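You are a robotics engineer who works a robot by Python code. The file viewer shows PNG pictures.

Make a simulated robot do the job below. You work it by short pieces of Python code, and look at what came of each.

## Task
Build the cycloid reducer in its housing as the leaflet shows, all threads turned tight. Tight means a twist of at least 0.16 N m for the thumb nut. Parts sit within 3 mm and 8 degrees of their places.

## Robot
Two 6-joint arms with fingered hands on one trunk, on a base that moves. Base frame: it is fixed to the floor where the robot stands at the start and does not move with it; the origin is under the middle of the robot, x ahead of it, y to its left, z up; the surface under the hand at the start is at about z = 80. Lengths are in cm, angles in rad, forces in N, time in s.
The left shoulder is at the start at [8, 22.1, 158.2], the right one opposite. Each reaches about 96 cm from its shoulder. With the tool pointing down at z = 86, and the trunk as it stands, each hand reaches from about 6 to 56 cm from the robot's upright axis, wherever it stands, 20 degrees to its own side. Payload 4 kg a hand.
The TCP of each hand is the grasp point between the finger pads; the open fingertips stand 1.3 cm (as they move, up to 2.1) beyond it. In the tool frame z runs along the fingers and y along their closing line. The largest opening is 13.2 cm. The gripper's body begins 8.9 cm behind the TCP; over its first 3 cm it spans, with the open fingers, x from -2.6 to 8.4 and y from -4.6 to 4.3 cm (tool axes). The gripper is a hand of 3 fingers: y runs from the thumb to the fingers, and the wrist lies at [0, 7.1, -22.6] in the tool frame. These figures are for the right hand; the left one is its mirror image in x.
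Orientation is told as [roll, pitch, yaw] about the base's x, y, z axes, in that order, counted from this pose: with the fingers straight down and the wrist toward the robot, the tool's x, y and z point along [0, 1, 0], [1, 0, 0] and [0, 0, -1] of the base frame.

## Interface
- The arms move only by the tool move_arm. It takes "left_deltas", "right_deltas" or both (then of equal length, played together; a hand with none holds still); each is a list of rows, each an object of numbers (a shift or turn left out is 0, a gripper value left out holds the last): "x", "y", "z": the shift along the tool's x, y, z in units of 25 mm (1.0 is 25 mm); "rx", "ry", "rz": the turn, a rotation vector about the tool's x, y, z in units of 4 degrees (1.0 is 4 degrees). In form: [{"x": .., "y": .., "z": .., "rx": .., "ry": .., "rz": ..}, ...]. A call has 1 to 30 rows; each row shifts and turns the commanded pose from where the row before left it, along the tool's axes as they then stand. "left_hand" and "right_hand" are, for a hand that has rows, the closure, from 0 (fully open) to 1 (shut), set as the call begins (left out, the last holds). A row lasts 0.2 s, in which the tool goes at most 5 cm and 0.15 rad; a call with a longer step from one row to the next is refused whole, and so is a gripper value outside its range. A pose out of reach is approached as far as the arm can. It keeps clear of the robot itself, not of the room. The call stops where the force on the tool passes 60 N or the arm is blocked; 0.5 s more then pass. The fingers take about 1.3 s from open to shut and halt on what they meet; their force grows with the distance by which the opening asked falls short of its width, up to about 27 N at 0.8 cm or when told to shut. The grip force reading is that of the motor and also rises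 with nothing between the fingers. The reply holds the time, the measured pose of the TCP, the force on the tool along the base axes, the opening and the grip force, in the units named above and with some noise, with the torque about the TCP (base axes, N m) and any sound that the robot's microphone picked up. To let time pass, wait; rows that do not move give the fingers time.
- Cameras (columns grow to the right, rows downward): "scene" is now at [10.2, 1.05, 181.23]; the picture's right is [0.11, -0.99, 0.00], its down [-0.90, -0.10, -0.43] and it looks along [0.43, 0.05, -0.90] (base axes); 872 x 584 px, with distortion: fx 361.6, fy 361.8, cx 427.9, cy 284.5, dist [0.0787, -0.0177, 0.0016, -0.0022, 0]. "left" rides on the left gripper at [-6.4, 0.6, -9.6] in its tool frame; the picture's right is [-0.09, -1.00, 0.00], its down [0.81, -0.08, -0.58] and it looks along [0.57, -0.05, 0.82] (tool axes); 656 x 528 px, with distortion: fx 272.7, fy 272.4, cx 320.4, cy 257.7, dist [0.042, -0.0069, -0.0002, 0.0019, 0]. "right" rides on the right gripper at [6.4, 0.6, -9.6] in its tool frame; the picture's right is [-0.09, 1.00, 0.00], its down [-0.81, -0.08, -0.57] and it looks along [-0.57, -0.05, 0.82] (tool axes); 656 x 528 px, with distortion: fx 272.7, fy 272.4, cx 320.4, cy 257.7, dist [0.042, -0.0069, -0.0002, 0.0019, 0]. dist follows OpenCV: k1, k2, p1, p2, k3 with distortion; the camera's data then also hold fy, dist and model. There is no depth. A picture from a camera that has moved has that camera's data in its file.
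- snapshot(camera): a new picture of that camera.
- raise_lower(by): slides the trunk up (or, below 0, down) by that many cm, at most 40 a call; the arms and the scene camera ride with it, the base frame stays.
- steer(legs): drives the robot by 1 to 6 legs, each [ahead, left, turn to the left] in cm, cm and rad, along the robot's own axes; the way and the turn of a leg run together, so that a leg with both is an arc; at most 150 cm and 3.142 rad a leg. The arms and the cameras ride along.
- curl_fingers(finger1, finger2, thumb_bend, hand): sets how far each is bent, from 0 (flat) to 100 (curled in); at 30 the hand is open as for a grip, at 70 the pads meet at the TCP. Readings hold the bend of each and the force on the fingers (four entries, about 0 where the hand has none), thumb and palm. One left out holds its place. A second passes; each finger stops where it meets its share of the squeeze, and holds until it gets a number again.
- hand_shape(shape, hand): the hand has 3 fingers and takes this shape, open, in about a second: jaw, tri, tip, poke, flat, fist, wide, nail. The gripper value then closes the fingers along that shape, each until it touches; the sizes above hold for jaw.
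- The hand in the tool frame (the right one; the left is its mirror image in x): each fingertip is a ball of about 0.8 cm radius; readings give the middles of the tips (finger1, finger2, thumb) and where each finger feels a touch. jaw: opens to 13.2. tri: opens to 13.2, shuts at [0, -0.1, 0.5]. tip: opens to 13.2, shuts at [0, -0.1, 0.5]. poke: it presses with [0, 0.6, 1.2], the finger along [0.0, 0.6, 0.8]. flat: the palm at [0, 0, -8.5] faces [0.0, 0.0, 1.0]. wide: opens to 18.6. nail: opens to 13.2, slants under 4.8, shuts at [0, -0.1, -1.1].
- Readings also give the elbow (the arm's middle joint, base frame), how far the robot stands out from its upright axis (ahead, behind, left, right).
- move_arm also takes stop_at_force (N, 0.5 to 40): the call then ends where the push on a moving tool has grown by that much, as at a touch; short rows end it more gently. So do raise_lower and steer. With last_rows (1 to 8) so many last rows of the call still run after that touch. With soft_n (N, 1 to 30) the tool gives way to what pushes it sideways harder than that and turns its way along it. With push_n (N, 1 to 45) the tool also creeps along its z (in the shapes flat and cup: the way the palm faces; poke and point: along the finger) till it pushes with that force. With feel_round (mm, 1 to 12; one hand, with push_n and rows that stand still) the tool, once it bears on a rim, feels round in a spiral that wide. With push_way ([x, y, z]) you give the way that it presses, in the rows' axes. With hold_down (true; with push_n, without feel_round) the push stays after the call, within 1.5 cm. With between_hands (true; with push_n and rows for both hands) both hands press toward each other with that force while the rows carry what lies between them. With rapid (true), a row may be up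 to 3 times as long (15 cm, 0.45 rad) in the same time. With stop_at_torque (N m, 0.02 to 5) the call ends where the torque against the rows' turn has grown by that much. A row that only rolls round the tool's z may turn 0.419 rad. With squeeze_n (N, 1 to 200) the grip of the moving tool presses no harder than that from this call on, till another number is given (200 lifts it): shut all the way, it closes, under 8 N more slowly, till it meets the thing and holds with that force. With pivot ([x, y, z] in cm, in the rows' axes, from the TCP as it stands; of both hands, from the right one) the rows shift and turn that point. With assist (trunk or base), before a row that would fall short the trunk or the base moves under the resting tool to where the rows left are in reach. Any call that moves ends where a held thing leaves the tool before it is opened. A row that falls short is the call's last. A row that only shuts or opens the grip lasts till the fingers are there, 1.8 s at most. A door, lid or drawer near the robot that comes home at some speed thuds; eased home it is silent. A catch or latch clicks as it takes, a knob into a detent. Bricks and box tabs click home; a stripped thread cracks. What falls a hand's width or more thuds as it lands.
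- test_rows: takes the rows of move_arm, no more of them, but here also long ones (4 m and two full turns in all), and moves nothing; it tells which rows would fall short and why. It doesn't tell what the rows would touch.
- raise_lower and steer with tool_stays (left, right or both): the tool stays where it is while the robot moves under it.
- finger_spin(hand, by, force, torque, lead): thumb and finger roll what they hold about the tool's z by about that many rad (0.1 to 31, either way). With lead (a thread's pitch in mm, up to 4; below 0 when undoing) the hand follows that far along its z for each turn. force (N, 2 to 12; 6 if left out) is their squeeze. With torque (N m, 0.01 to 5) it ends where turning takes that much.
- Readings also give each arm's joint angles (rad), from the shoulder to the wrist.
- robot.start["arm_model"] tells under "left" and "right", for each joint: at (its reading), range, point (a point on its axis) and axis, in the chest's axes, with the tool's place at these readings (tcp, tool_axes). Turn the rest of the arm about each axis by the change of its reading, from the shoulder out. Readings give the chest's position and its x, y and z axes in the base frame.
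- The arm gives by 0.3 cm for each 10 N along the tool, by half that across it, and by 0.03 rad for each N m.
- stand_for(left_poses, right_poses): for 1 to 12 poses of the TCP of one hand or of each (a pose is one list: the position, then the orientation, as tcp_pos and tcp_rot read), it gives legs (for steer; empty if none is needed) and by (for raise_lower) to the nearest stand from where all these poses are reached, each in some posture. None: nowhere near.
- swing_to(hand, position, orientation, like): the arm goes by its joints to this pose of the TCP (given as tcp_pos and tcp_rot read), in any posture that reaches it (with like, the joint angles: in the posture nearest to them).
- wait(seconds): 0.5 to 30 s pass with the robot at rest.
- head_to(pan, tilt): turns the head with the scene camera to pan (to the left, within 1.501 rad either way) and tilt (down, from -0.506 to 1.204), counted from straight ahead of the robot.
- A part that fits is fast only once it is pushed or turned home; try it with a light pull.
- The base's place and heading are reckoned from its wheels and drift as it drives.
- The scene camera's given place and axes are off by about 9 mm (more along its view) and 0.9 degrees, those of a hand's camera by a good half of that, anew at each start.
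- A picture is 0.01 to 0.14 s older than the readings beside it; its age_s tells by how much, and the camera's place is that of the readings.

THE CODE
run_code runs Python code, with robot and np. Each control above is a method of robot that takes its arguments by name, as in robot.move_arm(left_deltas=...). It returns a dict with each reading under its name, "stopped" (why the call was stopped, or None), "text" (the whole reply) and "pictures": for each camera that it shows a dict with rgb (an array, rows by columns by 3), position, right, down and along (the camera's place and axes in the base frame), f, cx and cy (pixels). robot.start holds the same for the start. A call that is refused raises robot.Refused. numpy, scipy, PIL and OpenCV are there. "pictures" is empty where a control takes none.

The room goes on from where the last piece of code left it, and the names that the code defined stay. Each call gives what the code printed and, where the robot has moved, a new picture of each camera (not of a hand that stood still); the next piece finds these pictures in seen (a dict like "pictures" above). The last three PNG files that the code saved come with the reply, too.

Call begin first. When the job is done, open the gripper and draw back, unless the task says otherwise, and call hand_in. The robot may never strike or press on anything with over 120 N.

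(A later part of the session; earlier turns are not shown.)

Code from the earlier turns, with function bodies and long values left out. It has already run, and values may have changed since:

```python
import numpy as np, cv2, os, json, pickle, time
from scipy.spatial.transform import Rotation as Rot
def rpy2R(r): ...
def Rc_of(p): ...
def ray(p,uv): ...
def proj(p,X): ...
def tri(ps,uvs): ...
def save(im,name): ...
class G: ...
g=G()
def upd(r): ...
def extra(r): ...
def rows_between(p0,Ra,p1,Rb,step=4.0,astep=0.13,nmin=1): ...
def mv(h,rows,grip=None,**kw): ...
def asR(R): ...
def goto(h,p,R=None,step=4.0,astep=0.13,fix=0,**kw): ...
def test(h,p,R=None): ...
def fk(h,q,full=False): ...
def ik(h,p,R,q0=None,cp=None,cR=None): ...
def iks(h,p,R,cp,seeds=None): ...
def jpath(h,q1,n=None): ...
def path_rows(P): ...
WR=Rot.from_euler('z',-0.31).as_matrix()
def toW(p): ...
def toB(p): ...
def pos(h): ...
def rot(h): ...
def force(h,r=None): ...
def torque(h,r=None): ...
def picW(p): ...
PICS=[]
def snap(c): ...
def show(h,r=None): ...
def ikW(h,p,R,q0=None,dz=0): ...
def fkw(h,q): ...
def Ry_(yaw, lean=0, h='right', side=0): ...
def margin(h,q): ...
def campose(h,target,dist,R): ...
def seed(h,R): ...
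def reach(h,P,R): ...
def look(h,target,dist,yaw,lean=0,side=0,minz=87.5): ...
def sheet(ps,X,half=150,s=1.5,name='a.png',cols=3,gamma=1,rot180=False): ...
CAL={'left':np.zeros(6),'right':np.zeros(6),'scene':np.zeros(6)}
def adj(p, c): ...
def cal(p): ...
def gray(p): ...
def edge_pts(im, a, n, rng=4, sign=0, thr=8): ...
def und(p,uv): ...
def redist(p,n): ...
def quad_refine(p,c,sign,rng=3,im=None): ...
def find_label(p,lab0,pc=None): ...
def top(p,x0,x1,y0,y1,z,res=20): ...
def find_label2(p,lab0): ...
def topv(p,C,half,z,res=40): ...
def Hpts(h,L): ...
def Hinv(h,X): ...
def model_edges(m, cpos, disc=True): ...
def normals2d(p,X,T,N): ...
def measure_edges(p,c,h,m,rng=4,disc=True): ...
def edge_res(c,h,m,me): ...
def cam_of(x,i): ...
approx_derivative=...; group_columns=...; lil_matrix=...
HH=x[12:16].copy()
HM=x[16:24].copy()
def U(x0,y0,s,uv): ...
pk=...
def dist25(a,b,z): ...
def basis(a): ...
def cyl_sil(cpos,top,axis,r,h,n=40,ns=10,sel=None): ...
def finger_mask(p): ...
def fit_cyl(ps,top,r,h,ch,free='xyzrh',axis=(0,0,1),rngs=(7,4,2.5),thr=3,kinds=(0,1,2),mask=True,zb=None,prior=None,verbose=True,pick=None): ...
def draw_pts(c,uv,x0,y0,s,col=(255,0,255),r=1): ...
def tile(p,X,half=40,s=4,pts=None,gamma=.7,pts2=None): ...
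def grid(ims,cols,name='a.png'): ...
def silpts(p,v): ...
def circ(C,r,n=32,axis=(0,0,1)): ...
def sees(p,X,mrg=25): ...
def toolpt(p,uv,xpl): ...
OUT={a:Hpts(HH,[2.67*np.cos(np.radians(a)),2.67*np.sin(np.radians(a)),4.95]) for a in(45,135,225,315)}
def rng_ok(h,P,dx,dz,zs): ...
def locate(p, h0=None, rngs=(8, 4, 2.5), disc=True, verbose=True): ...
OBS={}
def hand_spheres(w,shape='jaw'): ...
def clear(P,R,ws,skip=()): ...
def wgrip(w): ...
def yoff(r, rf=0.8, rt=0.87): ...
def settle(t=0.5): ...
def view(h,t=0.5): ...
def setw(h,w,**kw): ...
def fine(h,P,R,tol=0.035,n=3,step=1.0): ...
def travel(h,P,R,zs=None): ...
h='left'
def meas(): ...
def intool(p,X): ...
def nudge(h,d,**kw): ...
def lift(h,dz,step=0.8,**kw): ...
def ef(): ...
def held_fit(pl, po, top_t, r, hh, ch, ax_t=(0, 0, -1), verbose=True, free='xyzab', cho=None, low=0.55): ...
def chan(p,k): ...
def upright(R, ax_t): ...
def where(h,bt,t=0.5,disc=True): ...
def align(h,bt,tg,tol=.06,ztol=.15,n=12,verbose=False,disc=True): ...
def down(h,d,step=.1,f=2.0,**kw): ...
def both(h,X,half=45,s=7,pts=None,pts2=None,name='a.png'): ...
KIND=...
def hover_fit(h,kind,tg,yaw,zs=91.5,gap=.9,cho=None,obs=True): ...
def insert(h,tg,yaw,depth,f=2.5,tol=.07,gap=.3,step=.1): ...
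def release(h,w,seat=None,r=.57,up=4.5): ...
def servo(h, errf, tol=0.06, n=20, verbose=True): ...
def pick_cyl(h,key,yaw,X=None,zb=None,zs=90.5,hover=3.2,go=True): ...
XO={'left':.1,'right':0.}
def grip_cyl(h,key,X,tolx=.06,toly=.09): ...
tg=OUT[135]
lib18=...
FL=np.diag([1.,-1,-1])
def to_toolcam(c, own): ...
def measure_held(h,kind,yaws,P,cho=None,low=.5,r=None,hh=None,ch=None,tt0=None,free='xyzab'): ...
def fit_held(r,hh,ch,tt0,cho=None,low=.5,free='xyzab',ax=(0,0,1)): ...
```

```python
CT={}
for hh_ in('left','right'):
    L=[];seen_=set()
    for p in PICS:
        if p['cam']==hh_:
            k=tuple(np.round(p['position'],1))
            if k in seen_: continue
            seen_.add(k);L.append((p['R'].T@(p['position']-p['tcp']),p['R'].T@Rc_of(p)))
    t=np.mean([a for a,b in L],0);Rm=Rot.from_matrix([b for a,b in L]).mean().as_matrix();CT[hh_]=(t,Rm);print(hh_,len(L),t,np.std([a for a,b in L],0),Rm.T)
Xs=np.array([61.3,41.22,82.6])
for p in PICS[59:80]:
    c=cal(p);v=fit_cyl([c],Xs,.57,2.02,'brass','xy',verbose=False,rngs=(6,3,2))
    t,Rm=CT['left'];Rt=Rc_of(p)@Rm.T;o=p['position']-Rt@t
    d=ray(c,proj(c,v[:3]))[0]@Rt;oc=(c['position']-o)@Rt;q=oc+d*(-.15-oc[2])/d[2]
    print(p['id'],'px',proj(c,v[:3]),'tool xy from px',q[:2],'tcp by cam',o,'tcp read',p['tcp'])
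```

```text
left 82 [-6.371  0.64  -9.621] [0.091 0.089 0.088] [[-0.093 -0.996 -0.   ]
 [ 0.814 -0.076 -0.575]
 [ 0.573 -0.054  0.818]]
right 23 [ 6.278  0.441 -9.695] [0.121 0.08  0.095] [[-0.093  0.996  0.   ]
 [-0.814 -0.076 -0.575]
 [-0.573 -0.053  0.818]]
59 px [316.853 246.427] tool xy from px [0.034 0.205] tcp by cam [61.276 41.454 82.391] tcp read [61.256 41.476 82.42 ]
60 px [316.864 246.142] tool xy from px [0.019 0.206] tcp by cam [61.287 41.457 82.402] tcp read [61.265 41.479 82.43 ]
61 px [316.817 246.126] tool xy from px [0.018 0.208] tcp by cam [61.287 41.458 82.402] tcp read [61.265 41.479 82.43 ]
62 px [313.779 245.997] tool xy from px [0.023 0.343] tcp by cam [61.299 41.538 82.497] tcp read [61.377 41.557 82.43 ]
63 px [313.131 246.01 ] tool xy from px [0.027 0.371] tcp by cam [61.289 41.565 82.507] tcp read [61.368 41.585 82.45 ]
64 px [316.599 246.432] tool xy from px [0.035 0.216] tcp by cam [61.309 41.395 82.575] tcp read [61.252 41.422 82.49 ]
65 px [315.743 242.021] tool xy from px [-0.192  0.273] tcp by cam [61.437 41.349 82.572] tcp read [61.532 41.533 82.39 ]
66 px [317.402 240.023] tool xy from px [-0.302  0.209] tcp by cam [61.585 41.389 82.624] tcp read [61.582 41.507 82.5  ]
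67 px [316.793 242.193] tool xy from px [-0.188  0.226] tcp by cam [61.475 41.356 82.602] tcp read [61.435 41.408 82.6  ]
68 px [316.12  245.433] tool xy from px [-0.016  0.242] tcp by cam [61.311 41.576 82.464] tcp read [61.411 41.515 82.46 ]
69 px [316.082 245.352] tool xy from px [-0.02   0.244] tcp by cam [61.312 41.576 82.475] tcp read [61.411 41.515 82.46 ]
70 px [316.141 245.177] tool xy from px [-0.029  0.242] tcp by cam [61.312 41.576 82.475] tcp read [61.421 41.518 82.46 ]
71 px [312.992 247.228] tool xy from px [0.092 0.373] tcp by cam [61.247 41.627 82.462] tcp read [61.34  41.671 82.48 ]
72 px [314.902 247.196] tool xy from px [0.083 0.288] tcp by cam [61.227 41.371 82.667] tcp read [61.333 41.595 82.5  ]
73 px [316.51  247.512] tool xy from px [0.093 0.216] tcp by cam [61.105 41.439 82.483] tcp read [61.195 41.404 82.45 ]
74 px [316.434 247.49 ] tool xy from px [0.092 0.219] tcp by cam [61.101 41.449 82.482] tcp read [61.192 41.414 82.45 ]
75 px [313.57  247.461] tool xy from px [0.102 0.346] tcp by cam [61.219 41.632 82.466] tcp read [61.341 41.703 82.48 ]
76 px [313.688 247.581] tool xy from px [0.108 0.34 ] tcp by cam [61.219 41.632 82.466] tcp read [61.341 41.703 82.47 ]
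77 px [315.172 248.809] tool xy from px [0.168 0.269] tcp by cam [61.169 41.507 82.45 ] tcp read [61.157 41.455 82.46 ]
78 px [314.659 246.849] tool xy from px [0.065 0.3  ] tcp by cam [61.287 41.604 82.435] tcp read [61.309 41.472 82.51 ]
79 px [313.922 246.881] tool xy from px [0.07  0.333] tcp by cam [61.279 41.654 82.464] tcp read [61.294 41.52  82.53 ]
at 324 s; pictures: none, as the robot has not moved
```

```python
lib19='CT={'+','.join("'%s':(np.array(%s),np.array(%s))"%(k,v[0].tolist(),v[1].tolist()) for k,v in CT.items())+'}\n'+r'''
def fuse(p):
    if p['cam']=='scene' or p.get('fused'): return p
    t,Rm=CT[p['cam']];Rt=Rc_of(p)@Rm.T;o=p['position']-Rt@t
    R=Rot.from_matrix([Rt,p['R']]).mean().as_matrix();o=(o+p['tcp'])/2
    p['raw']=(p['position'],Rc_of(p),p['tcp'],p['R'])
    p['tcp'],p['R']=o,R;p['position']=o+R@t;p['right'],p['down'],p['along']=(R@Rm).T;p['fused']=True;p.pop('fm',None)
    return p
def snap(c):
    r=robot.snapshot(camera=c)
    p=picW(r['pictures'][c]);p['cam']=c;p['id']=len(PICS)
    if c!='scene':
        rr=g.st;p['tcp']=toW(rr[c+'_tcp_pos']);p['R']=WR.T@rpy2R(rr[c+'_tcp_rot']);p['tips']=rr[c+'_fingertips'];p['q']=rr[c+'_joint angles']
    PICS.append(fuse(p))
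    if len(PICS)>120:
        for k in list(PICS[-120]):
            if k.startswith('ch_') or k in('gray','fm'): PICS[-120].pop(k)
    return p
'''
open('lib19.py','w').write(lib19); exec(lib19)
for p in PICS: fuse(p)
own=[];ps=[]
for i in(150,152,154,156):
    a=locate(PICS[i],rngs=(5,3,2));b=locate(PICS[i+1],rngs=(5,3,2));own.append(to_toolcam(a,a));ps.append(to_toolcam(b,a))
g.mh=(own[-1],ps[1:]);fit_held(.57,2.02,'brass',np.array([.1,.55,-.35]))
```

```text
view 150 left n 121 rms 0.27 shift at pins [ 0.058 -0.015  0.012] turn [-0.036  0.41  -0.017]
view 151 right n 60 rms 0.27 shift at pins [ 0.003 -0.058  0.02 ] turn [-0.285  0.605 -0.195]
view 152 left n 130 rms 0.27 shift at pins [-0.046 -0.012 -0.036] turn [ 0.138 -0.068 -0.019]
view 153 right n 60 rms 0.30 shift at pins [-0.006  0.047 -0.031] turn [-0.254  0.448 -0.185]
view 154 left n 122 rms 0.27 shift at pins [-0.044  0.02   0.136] turn [0.021 0.312 0.031]
view 155 right n 65 rms 0.31 shift at pins [-0.013  0.094 -0.046] turn [-0.223  0.333 -0.186]
view 156 left n 109 rms 0.65 shift at pins [-0.209 -0.21   0.17 ] turn [ 1.566 -0.69  -0.286]
view 157 right n 70 rms 0.32 shift at pins [-0.014  0.078 -0.034] turn [-0.195  0.358 -0.158]
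top [ 0.194 -0.573  0.375] r 0.570 h 2.02 zb -1.64 tilt [-0.858 -5.956] [(23, 0.43), (22, 0.41), (23, 0.76), (11, 0.8)]
  tool: top [ 0.194  0.573 -0.375] bottom [0.224 0.365 1.634] tilt [ 0.853 -5.924]
at 324 s; pictures: a.png
```

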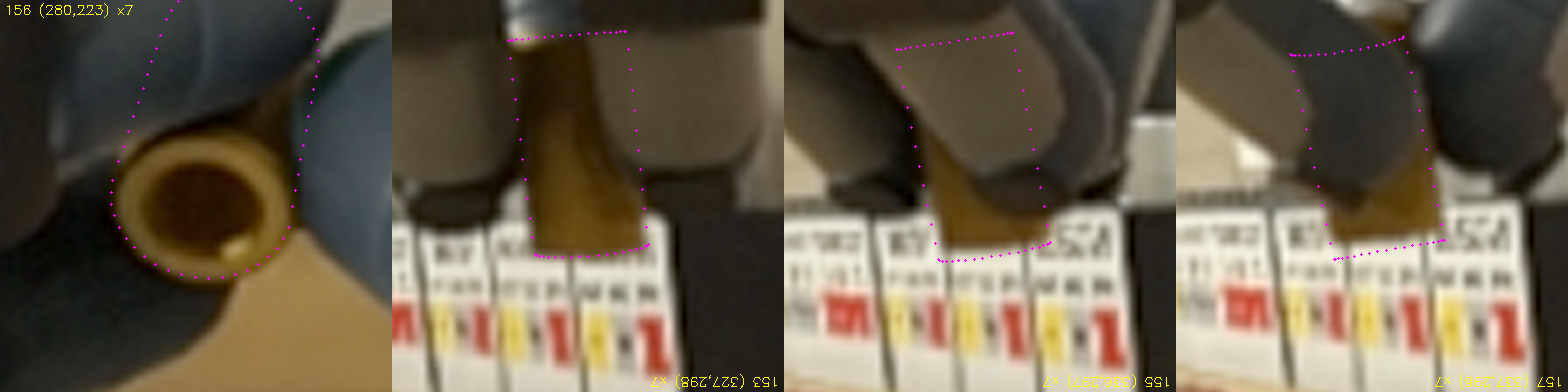

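```python
lib20=r'''
_model_edges=model_edges if '_model_edges' not in globals() else _model_edges
def model_edges(m,cpos,disc=True):
    P,T,N,S,Kd=_model_edges(m[:8],cpos,disc)
    if len(m)>8:
        P=P.copy()
        for sl,rho in((slice(0,120),m[8]),(slice(len(P)-60,len(P)),m[9])):
            top=(P[sl,2]>-1e-6);dn=((P[sl]-cpos)*N[sl]).sum(1);dz=cpos[2]-P[sl,2];L=np.hypot(dn,dz)
            nn,nz=dz/L,dn/L
            rr=np.where(top,rho,m[10]);sz=np.where(top,1,-1)
            P[sl]+=N[sl]*(rr*(nn-1))[:,None];P[sl,2]+=rr*(nz-sz)
    return P,T,N,S,Kd
def edge_res(c,h,m,me):
    P=model_edges(m,me['cpos'])[0][me['ok']]
    r=((proj(c,Hpts(h,P))-me['e'])*me['n']).sum(1)
    if len(m)>8: r=r+np.where(me['k']==0,-1,1)*m[11 if c['cam']=='left' else 12]
    return r
'''
open('lib20.py','w').write(lib20); exec(lib20)
ids=list(range(6,13))+list(range(20,29))+list(range(50,58))+[82,83,95,98,100,101,150,152,154,156]
VV=[dict(PICS[i]) for i in ids]
for p in VV:
    if 50<=p['id']<58: p['position']=p['position']-[0.15,-0.07,0]
NP=12+4+13+4
x=np.r_[CAL['left'],CAL['right'],HH,HM[:8],.05,.05,.05,0,0,np.zeros(4),np.zeros(6*len(VV))]
def cam_of(x,i):
    p=VV[i];return adj(adj(p,x[:6] if p['cam']=='left' else x[6:12]),x[NP+6*i:NP+6+6*i])
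def h_of(x,i): return x[12:16]+(x[29:33] if ids[i]<50 else 0)
sig=np.tile([.06,.06,.06,.002,.002,.002],len(VV));x00=x.copy()
psig=np.r_[np.tile([.5,.5,.8,.008,.008,.008],2),np.full(12,1.),.1,.1,.1,.5,.5,.1,.1,.05,.003]
for it,rng in enumerate((3,2.5,2)):
    ME=[measure_edges(p,cam_of(x,i),h_of(x,i),x[16:29],rng) for i,p in enumerate(VV)]
    def res(x): return np.concatenate([edge_res(cam_of(x,i),h_of(x,i),x[16:29],ME[i])/0.6 for i in range(len(VV))]+[x[NP:]/sig,(x[:NP]-np.r_[np.zeros(12),x00[12:NP]])/psig])
    nn=[len(e['e']) for e in ME];Sp=lil_matrix((sum(nn)+len(x),len(x)));o=0
    for i,k in enumerate(nn): Sp[o:o+k,:NP]=1;Sp[o:o+k,NP+6*i:NP+6+6*i]=1;o+=k
    for j in range(len(x)-NP): Sp[o+j,NP+j]=1
    for j in range(NP): Sp[o+len(x)-NP+j,j]=1
    grp=group_columns(Sp);ne=sum(nn)
    for k in range(5):
        r=res(x);J=approx_derivative(res,x,method='2-point',abs_step=1e-5,sparsity=(Sp,grp)).toarray();w=np.ones(len(r));w[:ne]=1/(1+(r[:ne]/.7)**2)
        Hs=J.T@(J*w[:,None]);x=x-np.linalg.solve(Hs,J.T@(w*r))
    print(x[:NP])
print([(ids[i],round(float(np.std(edge_res(cam_of(x,i),h_of(x,i),x[16:29],ME[i]))),2)) for i in range(len(VV))])
print(np.c_[ids,x[NP:].reshape(-1,6)*[1,1,1,57,57,57]]);print(np.sqrt(np.diag(np.linalg.inv(Hs)))[:NP])
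```

```text
[ 0.018  0.143 -0.83  -0.005 -0.002 -0.     0.044 -0.311  1.158 -0.004  0.008  0.004 55.331 -1.35  80.895 -0.048  7.979  9.472  0.648 -7.839 -6.731  3.506
  6.596  1.154  0.337  0.117  0.142  0.084  0.145  0.036 -0.012  0.008  0.   ]
[ 0.016  0.141 -0.849 -0.005 -0.002  0.     0.048 -0.313  1.146 -0.003  0.008  0.004 55.322 -1.347 80.886 -0.049  7.989  9.484  0.643 -7.845 -6.738  3.508
  6.601  1.152  0.341  0.116  0.122  0.104  0.165  0.041 -0.014  0.006  0.   ]
[ 0.016  0.141 -0.849 -0.005 -0.002  0.     0.048 -0.312  1.146 -0.003  0.008  0.004 55.322 -1.347 80.886 -0.049  7.989  9.484  0.644 -7.846 -6.738  3.508
  6.601  1.151  0.341  0.114  0.124  0.104  0.166  0.041 -0.014  0.006  0.   ]
[(6, 0.13), (7, 0.15), (8, 0.12), (9, 0.11), (10, 0.17), (11, 0.14), (12, 0.14), (20, 0.15), (21, 0.1), (22, 0.13), (23, 0.14), (24, 0.11), (25, 0.18), (26, 0.15), (27, 0.08), (28, 0.14), (50, 0.15), (51, 0.17), (52, 0.17), (53, 0.14), (54, 0.14), (55, 0.14), (56, 0.14), (57, 0.12), (82, 0.11), (83, 0.25), (95, 0.16), (98, 0.21), (100, 0.11), (101, 0.17), (150, 0.19), (152, 0.23), (154, 0.14), (156, 0.27)]
[[  6.     -0.051   0.081   0.041  -0.118  -0.047  -0.005]
 [  7.     -0.013   0.032  -0.001  -0.045  -0.013  -0.086]
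 [  8.     -0.012   0.009   0.036  -0.003  -0.035   0.015]
 [  9.     -0.042  -0.01    0.022   0.04   -0.05   -0.003]
 [ 10.     -0.018  -0.03   -0.026   0.062  -0.027  -0.02 ]
 [ 11.      0.032  -0.018  -0.024   0.005   0.05    0.034]
 [ 12.      0.014   0.016  -0.025  -0.055   0.054  -0.004]
 [ 20.     -0.05   -0.023  -0.019   0.034  -0.031  -0.032]
 [ 21.      0.012  -0.044  -0.008   0.009  -0.004   0.014]
 [ 22.      0.015   0.04   -0.009  -0.06    0.017  -0.038]
 [ 23.      0.013   0.007  -0.013   0.035  -0.012   0.004]
 [ 24.      0.021  -0.014  -0.015   0.031  -0.004   0.034]
 [ 25.      0.035   0.062   0.003   0.024   0.012   0.031]
 [ 26.      0.055   0.029   0.046   0.049  -0.018   0.106]
 [ 27.     -0.057  -0.035   0.013   0.034  -0.007  -0.033]
 [ 28.     -0.009  -0.052   0.005  -0.03    0.051   0.062]
 [ 50.     -0.002   0.05   -0.025  -0.03   -0.033   0.014]
 [ 51.      0.041  -0.024  -0.015   0.007   0.013  -0.022]
 [ 52.      0.032   0.031   0.003  -0.02    0.045   0.032]
 [ 53.      0.012  -0.053   0.027   0.078   0.024  -0.004]
 [ 54.     -0.04    0.013   0.018   0.024  -0.013   0.017]
 [ 55.      0.005  -0.037   0.103   0.009   0.022  -0.084]
 [ 56.      0.082  -0.011  -0.025   0.003   0.088   0.003]
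 [ 57.      0.038  -0.004  -0.045   0.012   0.003   0.06 ]
 [ 82.      0.006  -0.02    0.006   0.024  -0.001   0.062]
 [ 83.     -0.057   0.032  -0.028  -0.096  -0.038  -0.065]
 [ 95.     -0.006  -0.03   -0.086   0.06   -0.022   0.005]
 [ 98.     -0.002  -0.029   0.04   -0.     -0.012   0.02 ]
 [100.     -0.055   0.003   0.03   -0.025  -0.061  -0.026]
 [101.     -0.061   0.032  -0.019  -0.091  -0.04   -0.064]
 [150.     -0.008  -0.047  -0.041   0.049   0.009  -0.026]
 [152.      0.038   0.042  -0.025  -0.03    0.061  -0.009]
 [154.      0.003  -0.011   0.078  -0.011   0.021  -0.003]
 [156.      0.032   0.011  -0.02   -0.006   0.016   0.026]]
[0.032 0.034 0.082 0.001 0.001 0.002 0.036 0.034 0.08  0.001 0.001 0.001 0.029 0.027 0.047 0.002 0.03  0.035 0.072 0.029 0.025 0.014 0.025 0.034 0.017 0.058
 0.088 0.05  0.051 0.026 0.026 0.021 0.001]
at 324 s; pictures: none, as the robot has not moved
```

```python
CAL['left']=x[:6].copy();CAL['right']=x[6:12].copy();HH=x[12:16].copy();HM=x[16:29].copy();XF=x.copy()
VC={ids[i]:cam_of(x,i) for i in range(len(ids))};Hold=h_of(x,0)
for k in pk[25][1]:
    ii=[i for i in pk if k in pk[i][1]]
    X,e=tri([VC[i] for i in ii],[U(*pk[i][0],6,pk[i][1][k]) for i in ii]);L=Hinv(Hold,X)
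    print(k,L,'R %.2f ang %.1f'%(np.hypot(*L[:2]),np.degrees(np.arctan2(L[1],L[0]))%360),np.abs(e).max())
lib9=open('lib9.py').read().replace("sig=np.array([.3,.3,.3,.01,.01,.01])","sig=np.array([.08,.08,.08,.0025,.0025,.0025])*loose").replace("verbose=True):","verbose=True,loose=1):").replace("loss='soft_l1',x_scale=sig","loss='cauchy',x_scale=sig")
open('lib9.py','w').write(lib9);exec(lib9)
own=[];ps=[]
for i in(150,152,154,156):
    a=locate(PICS[i],rngs=(3,2.5,2));b=locate(PICS[i+1],rngs=(3,2.5,2));own.append(to_toolcam(a,a));ps.append(to_toolcam(b,a))
g.mh=(own[-1],ps[1:]);fit_held(.57,2.02,'brass',np.array([.1,.55,-.35]))
```

```text
r270 [-0.036 -5.213  5.461] R 5.21 ang 269.6 0.5
r225 [-3.687 -3.694  4.032] R 5.22 ang 225.1 0.3
r180 [-5.196 -0.004  5.017] R 5.20 ang 180.0 0.2
r135 [-3.669  3.684  3.983] R 5.20 ang 134.9 0.3
r90 [0.001 5.193 5.45 ] R 5.19 ang 90.0 0.2
r45 [3.683 3.66  3.993] R 5.19 ang 44.8 0.5
r0 [5.197 0.006 4.914] R 5.20 ang 0.1 0.2
r315 [ 3.714 -3.691  3.945] R 5.24 ang 315.2 0.4
o225 [-1.913 -1.911  4.894] R 2.70 ang 225.0 0.4
o135 [-1.916  1.91   4.893] R 2.71 ang 135.1 0.6
o45 [1.894 1.896 4.877] R 2.68 ang 45.0 1.0
o315 [ 1.904 -1.916  4.904] R 2.70 ang 314.8 0.6
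s [-0.021  0.005  7.115] R 0.02 ang 165.7 0.3
view 150 left n 122 rms 0.19 shift at pins [ 0.049 -0.059  0.003] turn [-0.021 -0.019 -0.03 ]
view 151 right n 61 rms 0.24 shift at pins [ 0.025  0.03  -0.002] turn [-0.011  0.064 -0.003]
view 152 left n 130 rms 0.23 shift at pins [-0.054 -0.041 -0.051] turn [-0.03   0.017 -0.044]
view 153 right n 61 rms 0.16 shift at pins [ 0.018  0.058 -0.024] turn [-0.023  0.107  0.001]
view 154 left n 120 rms 0.14 shift at pins [-0.028  0.031  0.073] turn [-0.014  0.033 -0.018]
view 155 right n 62 rms 0.16 shift at pins [ 0.013  0.064 -0.024] turn [-0.012  0.108  0.007]
view 156 left n 104 rms 0.27 shift at pins [-0.044  0.004 -0.026] turn [ 0.003 -0.002  0.02 ]
view 157 right n 66 rms 0.15 shift at pins [ 0.015  0.064 -0.02 ] turn [-0.01   0.114  0.01 ]
top [ 0.154 -0.577  0.307] r 0.570 h 2.02 zb -1.71 tilt [ 2.273 -4.306] [(21, 0.37), (24, 0.16), (24, 0.31), (24, 0.19)]
  tool: top [ 0.154  0.577 -0.307] bottom [0.074 0.426 1.706] tilt [-2.265 -4.29 ]
at 324 s; pictures: a.png
```

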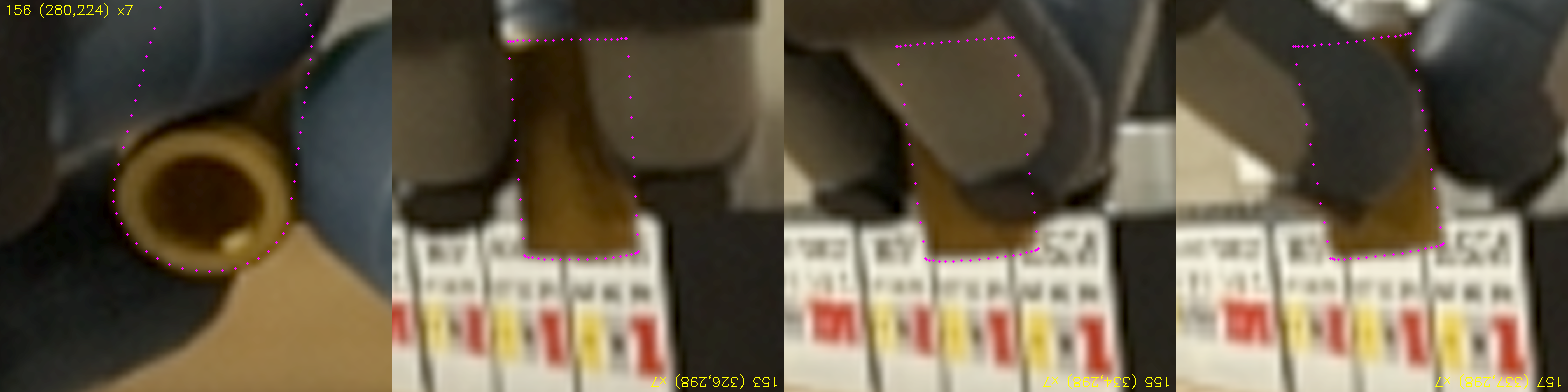

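```python
OUT={a:Hpts(HH,[2.7*np.cos(np.radians(a)),2.7*np.sin(np.radians(a)),4.9]) for a in(45,135,225,315)}
RING={a:Hpts(HH,[5.2*np.cos(np.radians(a)),5.2*np.sin(np.radians(a)),3.99 if a%90 else (4.97 if a%180==0 else 5.45)]) for a in range(0,360,45)}
for a,X in OUT.items(): OBS['o%d'%a]=(*X,.27)
for a,X in RING.items(): OBS['p%d'%a]=(*X,.39)
OBS['shaft']=(*Hpts(HH,[0,0,7.11]),.5);ZM=80.55
tg=OUT[135];R=upright(Ry_(-150,0,h),g.bt-g.tt)
print(clear(tg-[0,0,1.2]-R@g.bt,R,[0,1.6],['o135']))
travel(h,tg+[0,0,.8]-R@g.bt,R);g.ims=[]
insert(h,tg,-150,1.2)
```

```text
(0.37, 'p135')
aligned [ 0.06  -0.03  -0.047] edges 122 rms 0.16
at [ 0.017 -0.071 -1.274] F [ 0.099  0.347 -0.3  ] [-0.164 -0.472 -0.1  ]
depth 1.27 side [-0.012  0.076] F [-0.545 -0.594 -0.7  ]
at 335 s; pictures: scene, left, a.png
```

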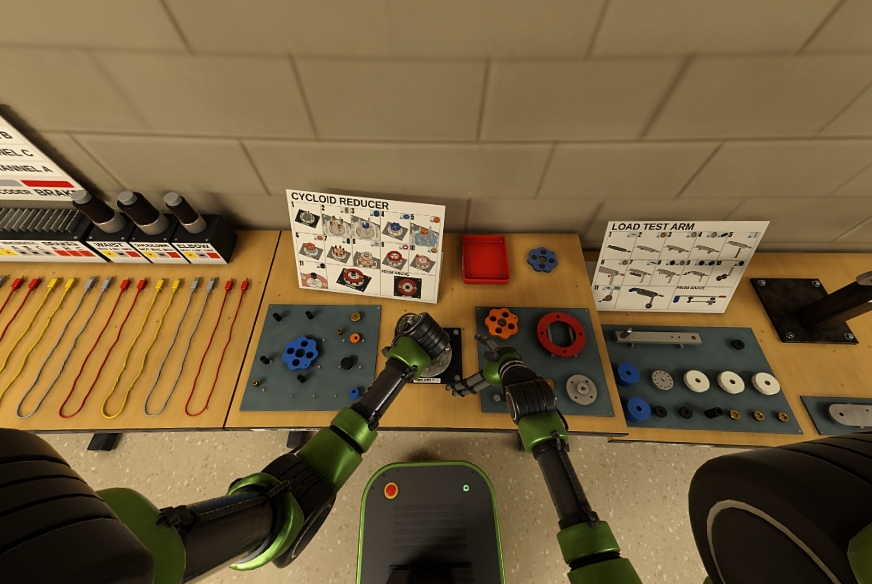

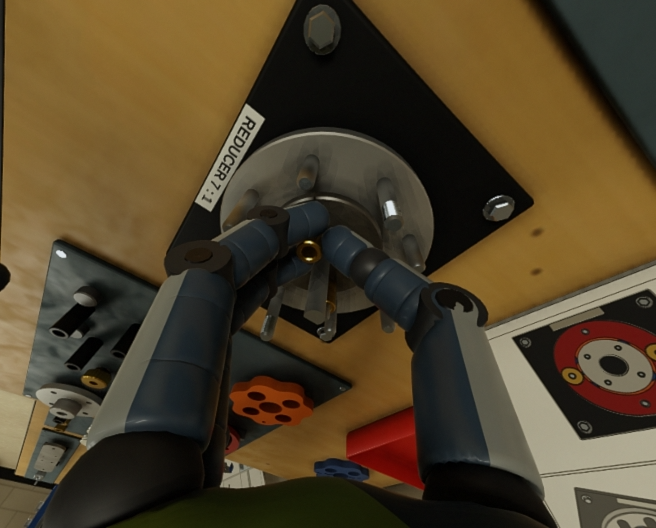

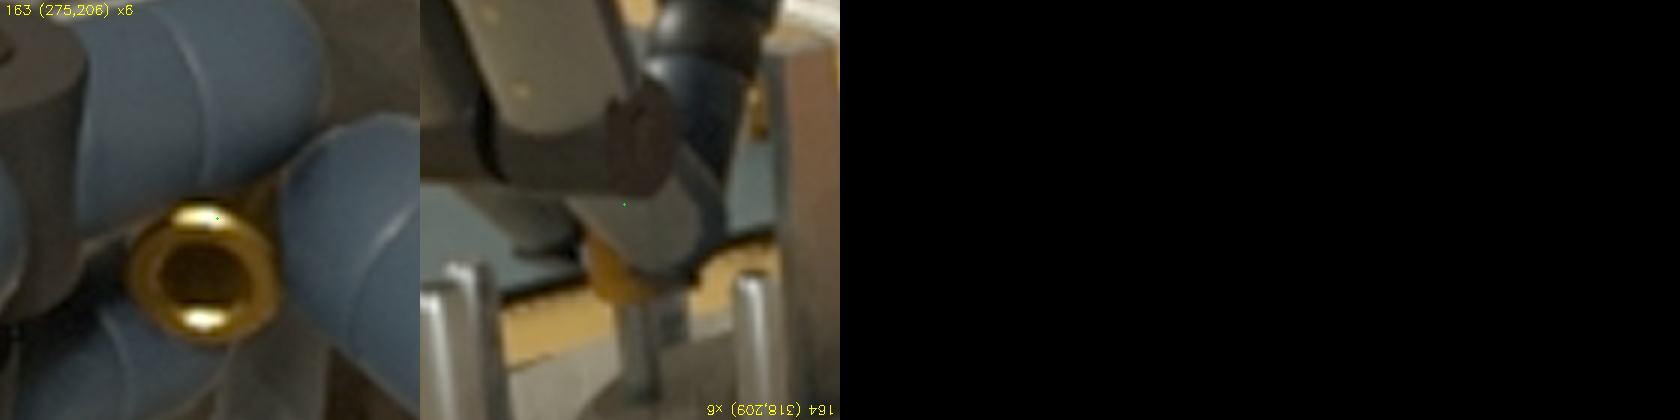

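```python
def seat_out(a): return np.r_[OUT[a][:2],HH[2]+1.8+2.02]
release(h,1.6,seat_out(135));os.replace('a.png','b.png')
OBS['sl135']=(*OUT[135][:2],84.8,.57)
XO['left']=0.0;KIND['s']['gz']=-.05
pick_cyl(h,'s1',-150);os.replace('a.png','c.png')
measure_held(h,'s',(-120,-155,-188),[53,-1,93.5])
```

```text
left t 337.9 pos [53.75  1.01 90.67] rpy [   2.6   -4.4 -150.2] F [0.  0.9 0.7] T [-0.01  0.05  0.  ] w 1.68 gf 0.1 ff [0.0, 0.1, 0.1, 0.0, 0.1, 0.1] []
clear (0.37, 'oc')
top [62.32 23.04 82.57] r 0.570 h 2.02 zb 80.55 tilt [0. 0.] [(60, 0.54)]
centred [ 0.052  0.406 -0.016] 4 px [312.459 247.1  ]
left t 349.3 pos [62.72 23.18 82.59] rpy [  -0.1    0.1 -150.1] F [-0.4 -0.3 -0.2] T [-0.01  0.01  0.01] w 0.03 gf 4.2 ff [2.3, 2.4, 0.0, 0.0, 3.8, 0.0] []
[[-1.22, 0.86, 0.54], [1.19, 1.0, 0.63], [0.01, -0.84, 0.42]] [[-0.62, 0.54, 0.46], [0.53, 0.53, 0.54], [0.03, -0.17, 0.38]]
left t 351.1 pos [62.62 23.19 85.83] rpy [   0.1    0.1 -149.7] F [ 0.1 -0.6  0. ] T [ 0.03 -0.01  0.05] w 0.07 gf 5.0 ff [2.6, 2.6, 0.0, 0.0, 4.3, 0.1] []
top [ 0.062 -0.49   0.199] r 0.570 h 2.02 zb -1.82 tilt [ 2.003 -3.436] [(25, 0.31), (22, 0.12), (22, 0.18), (21, 0.15)]
  tool: top [ 0.062  0.49  -0.199] bottom [-0.009  0.369  1.817] tilt [-1.998 -3.428]
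at 359 s; pictures: scene, left, b.png, c.png, a.png
```

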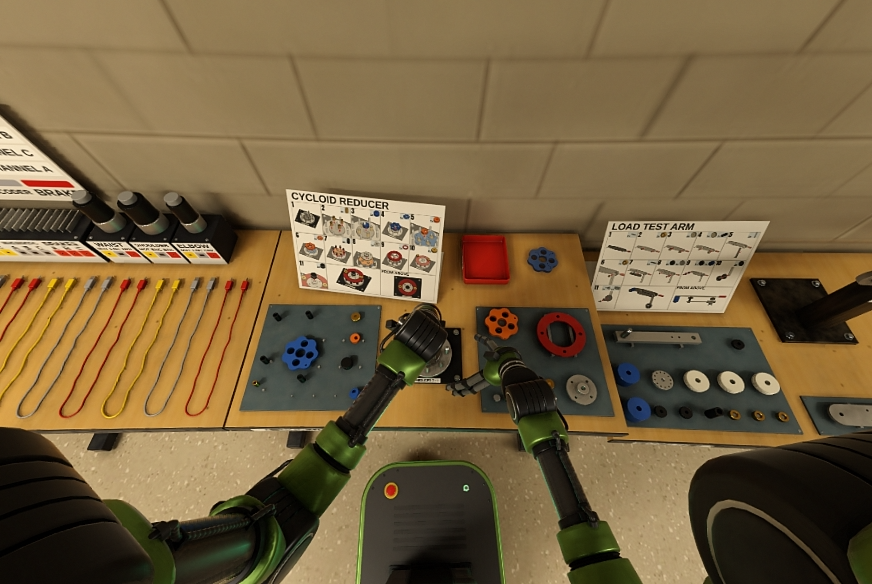

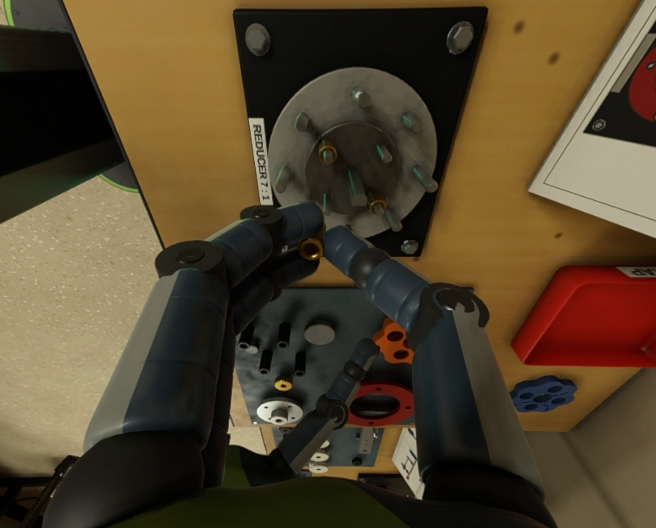

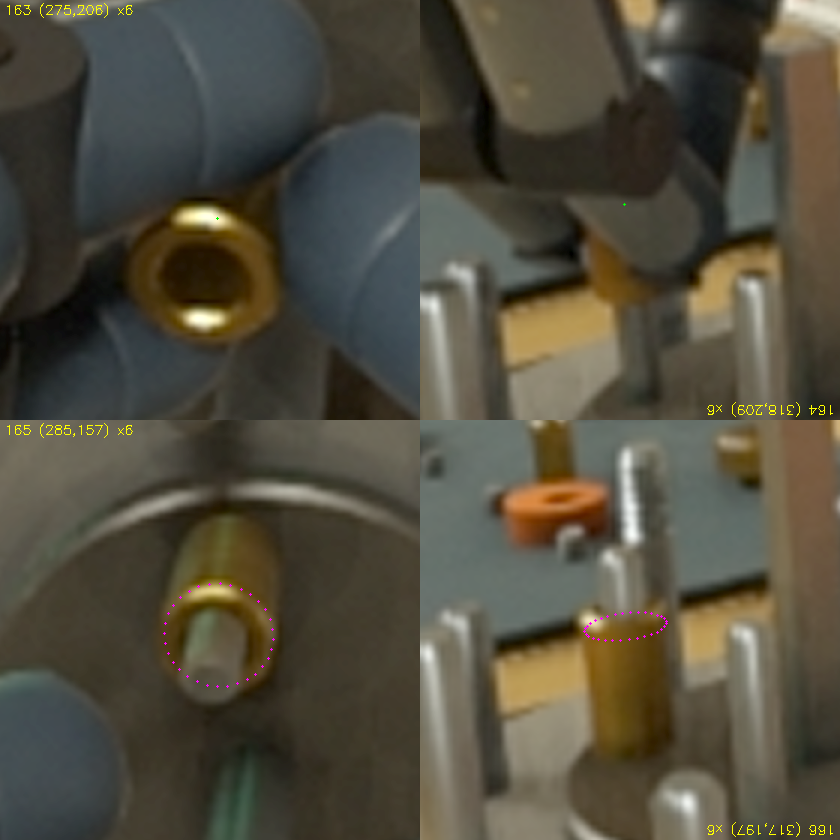

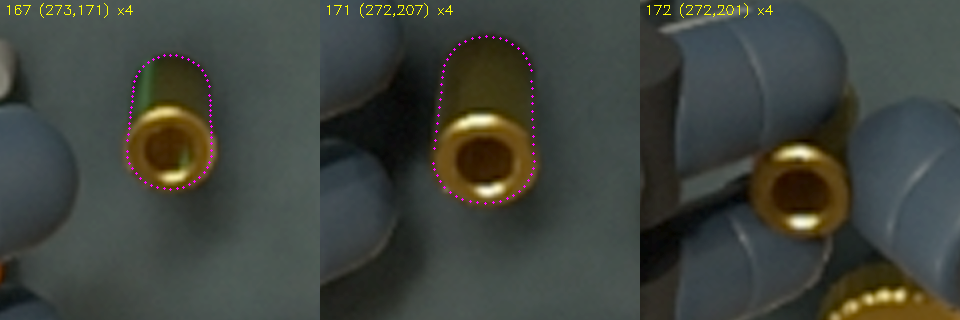

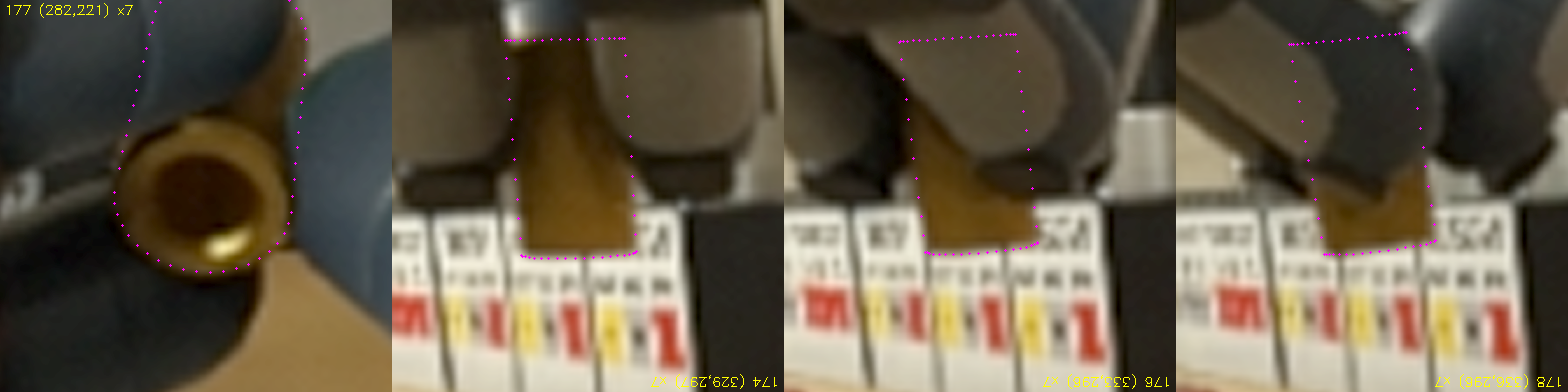

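```python
tg=OUT[225];R=upright(Ry_(-186,0,h),g.bt-g.tt)
print(clear(tg-[0,0,1.2]-R@g.bt,R,[0,1.6],['o225']),reach(h,tg-[0,0,1.2]-R@g.bt,R))
travel(h,tg+[0,0,.8]-R@g.bt,R);g.ims=[]
d=insert(h,tg,-186,1.2)
if d>.9 and abs(force(h)[2])<2: release(h,1.6,seat_out(225));OBS['sl225']=(*OUT[225][:2],84.8,.57)
```

```text
(0.4, 'o315') 0.5612432470493873
aligned [-0.04  -0.009  0.013] edges 81 rms 0.16
at [ 0.073 -0.063 -1.111] F [-1.554 -0.393 -0.1  ] [-0.937  0.96   0.3  ]
depth 1.11 side [-0.018  0.15 ] F [-0.781  0.8    0.5  ]
left t 371.0 pos [53.85 -3.21 90.85] rpy [  2.1  -3.7 173.8] F [ 0.   0.5 -0.7] T [ 0.   -0.01  0.01] w 1.69 gf 0.1 ff [0.1, 0.0, 0.1, 0.0, 0.0, 0.0] []
at 371 s; pictures: scene, left, a.png
```

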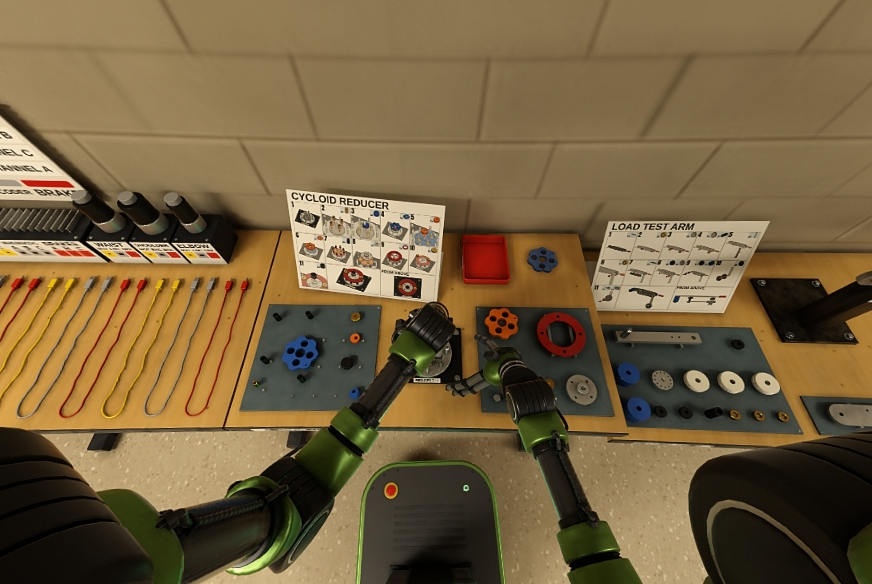

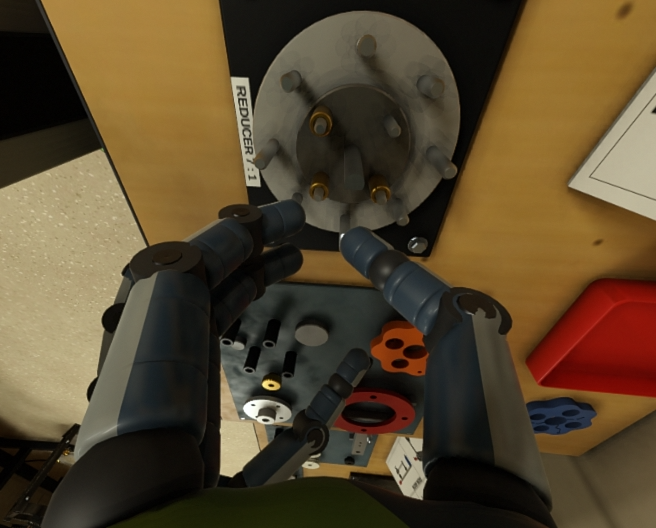

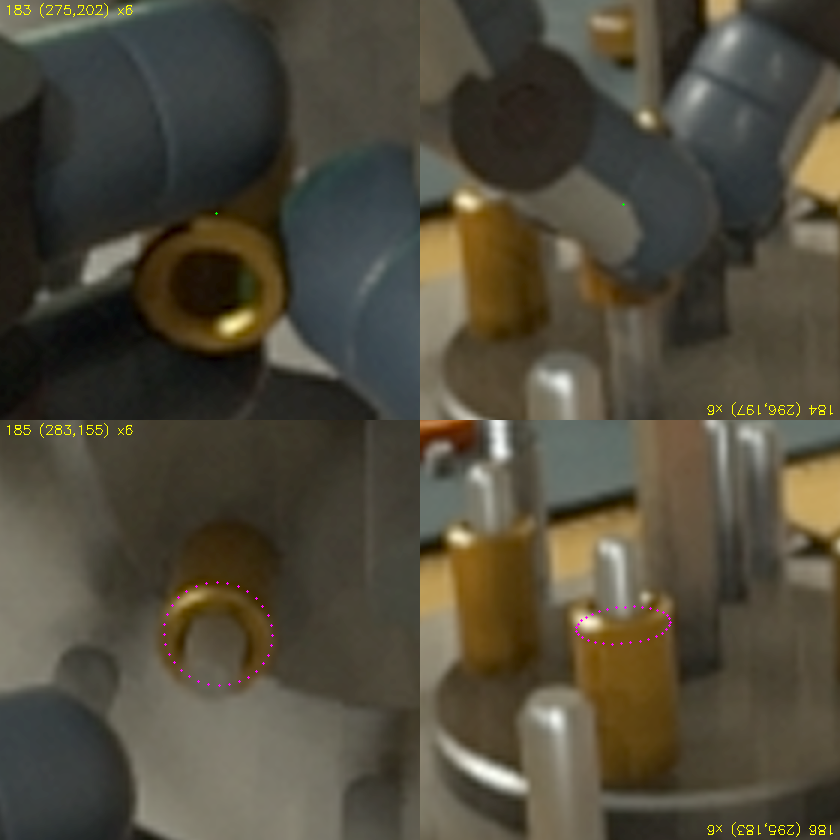

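```python
bt=np.array([0,.37,1.85])
for y in(-45,-55,-60,-195,-200,-205,-210):
    R=Ry_(y,0,h);print(y,clear(OUT[45]-[0,0,1.0]-R@bt,R,[0,1.5],['o45']),[round(reach(h,OUT[45]+[0,0,dz]-R@bt,R),2) for dz in(-1.1,.5,2)])
for y in(90,105,120,135):
    R=Ry_(y,0);print('right',y,clear(OUT[45]-[0,0,1.1]-R@bt,R,[0,1.5],['o45']),[round(reach('right',OUT[45]+[0,0,dz]-R@bt,R),2) for dz in(-1.1,.5,4)])
X=np.array([*OBS['s4'][:2],82.55])
for y in(-50,-55,-60,-65,-120,-125,-130,-135):
    R=Ry_(y,0,h);print('s4',y,clear(X-R[:,1]*.42,R,[.3,1.5,2.4],['s4']),round(reach(h,X,R),2),round(reach(h,X+[0,0,8],R),2))
```

```text
-45 (0.3, 'shaft') [0.02, -1, -1]
-55 (0.18, 'shaft') [0.05, -1, -1]
-60 (0.12, 'shaft') [0.07, 0.01, -1]
-195 (-0.34, 'shaft') [0.23, 0.22, 0.2]
-200 (-0.2, 'shaft') [0.09, 0.08, 0.07]
-205 (-0.07, 'shaft') [-1, -1, -1]
-210 (0.03, 'shaft') [-1, -1, -1]
right 90 (0.44, 'p45') [0.23, 0.18, 0.08]
right 105 (0.52, 'p45') [0.34, 0.3, 0.21]
right 120 (0.45, 'shaft') [0.48, 0.44, 0.35]
right 135 (0.23, 'shaft') [0.63, 0.59, 0.5]
s4 -50 (0.2, 'peg9') 0.46 0.26
s4 -55 (0.17, 'peg9') 0.51 0.31
s4 -60 (0.09, 'peg9') 0.56 0.37
s4 -65 (-0.01, 'peg9') 0.61 0.42
s4 -120 (0.2, 'peg9') 0.64 0.51
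s4 -125 (0.36, 'peg9') 0.51 0.39
s4 -130 (0.34, 'peg9') 0.36 0.27
s4 -135 (0.18, 'peg9') 0.2 0.14
at 371 s; pictures: none, as the robot has not moved
```

```python
for X in([56.2,16.3,82.5],[49,16,82.5],[56,-16.5,82.5],[66.5,-1,82.2],[43.5,-1,82.2]):
    print(X,'L',[(y,round(reach('left',X,Ry_(y,0,'left')),2)) for y in(-90,-120,-150,-180)],'R',[(y,round(reach('right',X,Ry_(y,0)),2)) for y in(90,120,150,180)])
save(np.hstack([top(cal(PICS[30]),38,70,-46,-12,80.55),top(cal(PICS[35]),38,70,-46,-12,80.55)]),'a.png')
```

```text
[56.2, 16.3, 82.5] L [(-90, 0.44), (-120, 0.75), (-150, 0.92), (-180, 0.12)] R [(90, -1), (120, -1), (150, -1), (180, 0.63)]
[49, 16, 82.5] L [(-90, 0.38), (-120, 0.7), (-150, 0.9), (-180, 0.21)] R [(90, -1), (120, -1), (150, 0.7), (180, 0.85)]
[56, -16.5, 82.5] L [(-90, -1), (-120, -1), (-150, 0.39), (-180, 0.74)] R [(90, 0.42), (120, 0.73), (150, 0.96), (180, 0.18)]
[66.5, -1, 82.2] L [(-90, -1), (-120, -1), (-150, 0.65), (-180, 0.69)] R [(90, -1), (120, -1), (150, 0.65), (180, 0.67)]
[43.5, -1, 82.2] L [(-90, 0.16), (-120, 0.38), (-150, 0.69), (-180, 0.96)] R [(90, 0.16), (120, 0.39), (150, 0.7), (180, 0.96)]
at 371 s; pictures: a.png
```

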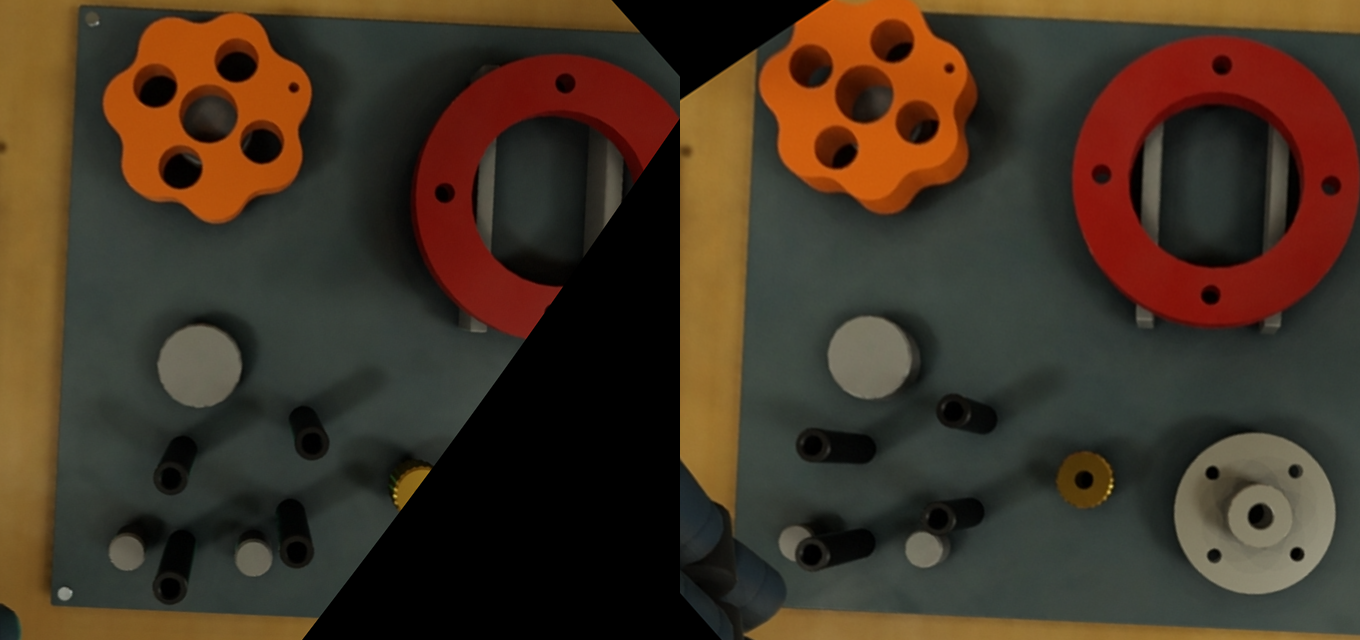

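```python
goto('right',[46,-20,95],Ry_(140,20));goto('right',[46,-40,96],Ry_(115,0))
KIND['s']['w']=2.5
pick_cyl(h,'s4',-127);os.replace('a.png','b.png')
bt=np.array([0,.38,1.82]);R=upright(Ry_(-175,0,h),[0,-.11,2]);S=np.array([55.5,-17.3,ZM])
travel(h,[52,5,93],Ry_(-160,0,h));travel(h,S+[0,0,1.0]-R@bt,R)
r=down(h,1.4,.1,1.5);show(h)
setw(h,2.6);settle();lift(h,3.5,.8);p=view(h)
v=fit_cyl([p],S+[0,0,2.02],.57,2.02,'brass','xy');grid([tile(p,v[:3],50,5,silpts(p,v))],1)
OBS['s5']=(v[0],v[1],82.6,.57)
```

```text
clear (0.4, 'peg9')
top [49.033 43.05  82.57 ] r 0.570 h 2.02 zb 80.55 tilt [0. 0.] [(60, 0.32)]
centred [ 0.017  0.408 -0.163] 1 px [312.39  248.245]
left t 384.8 pos [49.18 43.28 82.34] rpy [   0.    -0.1 -127. ] F [-0.7  0.1 -0.3] T [0.03 0.02 0.01] w 0.26 gf 4.0 ff [2.0, 1.9, 0.0, 0.0, 2.8, 0.1] []
[[-1.23, 1.16, 0.53], [1.16, 0.8, 0.52], [-0.02, -0.8, 0.28]] [[-0.54, 0.86, 0.49], [0.54, 0.66, 0.52], [-0.04, -0.06, 0.37]]
left t 386.6 pos [49.13 43.3  85.65] rpy [   0.    -0.1 -127. ] F [0.1 0.6 0.1] T [-0.03 -0.01  0.04] w 0.12 gf 5.7 ff [3.1, 2.3, 0.0, 0.0, 3.4, 0.0] []
STOPPED: stopped in row 12 (left hand): the force on the tool changed by as much as was asked; the commanded pose now lies on the row's line, as far along as the tool got
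left t 397.4 pos [ 55.96 -17.26  82.34] rpy [   0.2   -3.1 -175. ] F [ 0.6 -0.1  0.8] T [ 0.02 -0.    0.  ] w 0.13 gf 5.0 ff [3.3, 2.3, 0.0, 0.0, 3.0, 0.1] ["stopped in row 12 (left hand): the force on the tool changed by as much as was asked; the commanded pose now lies on the row's line, as far along as the tool got"]
top [ 55.5  -17.3   82.57] r 0.570 h 2.02 zb 80.55 tilt [0. 0.] []
at 401 s; pictures: scene, right, left, b.png, a.png
```

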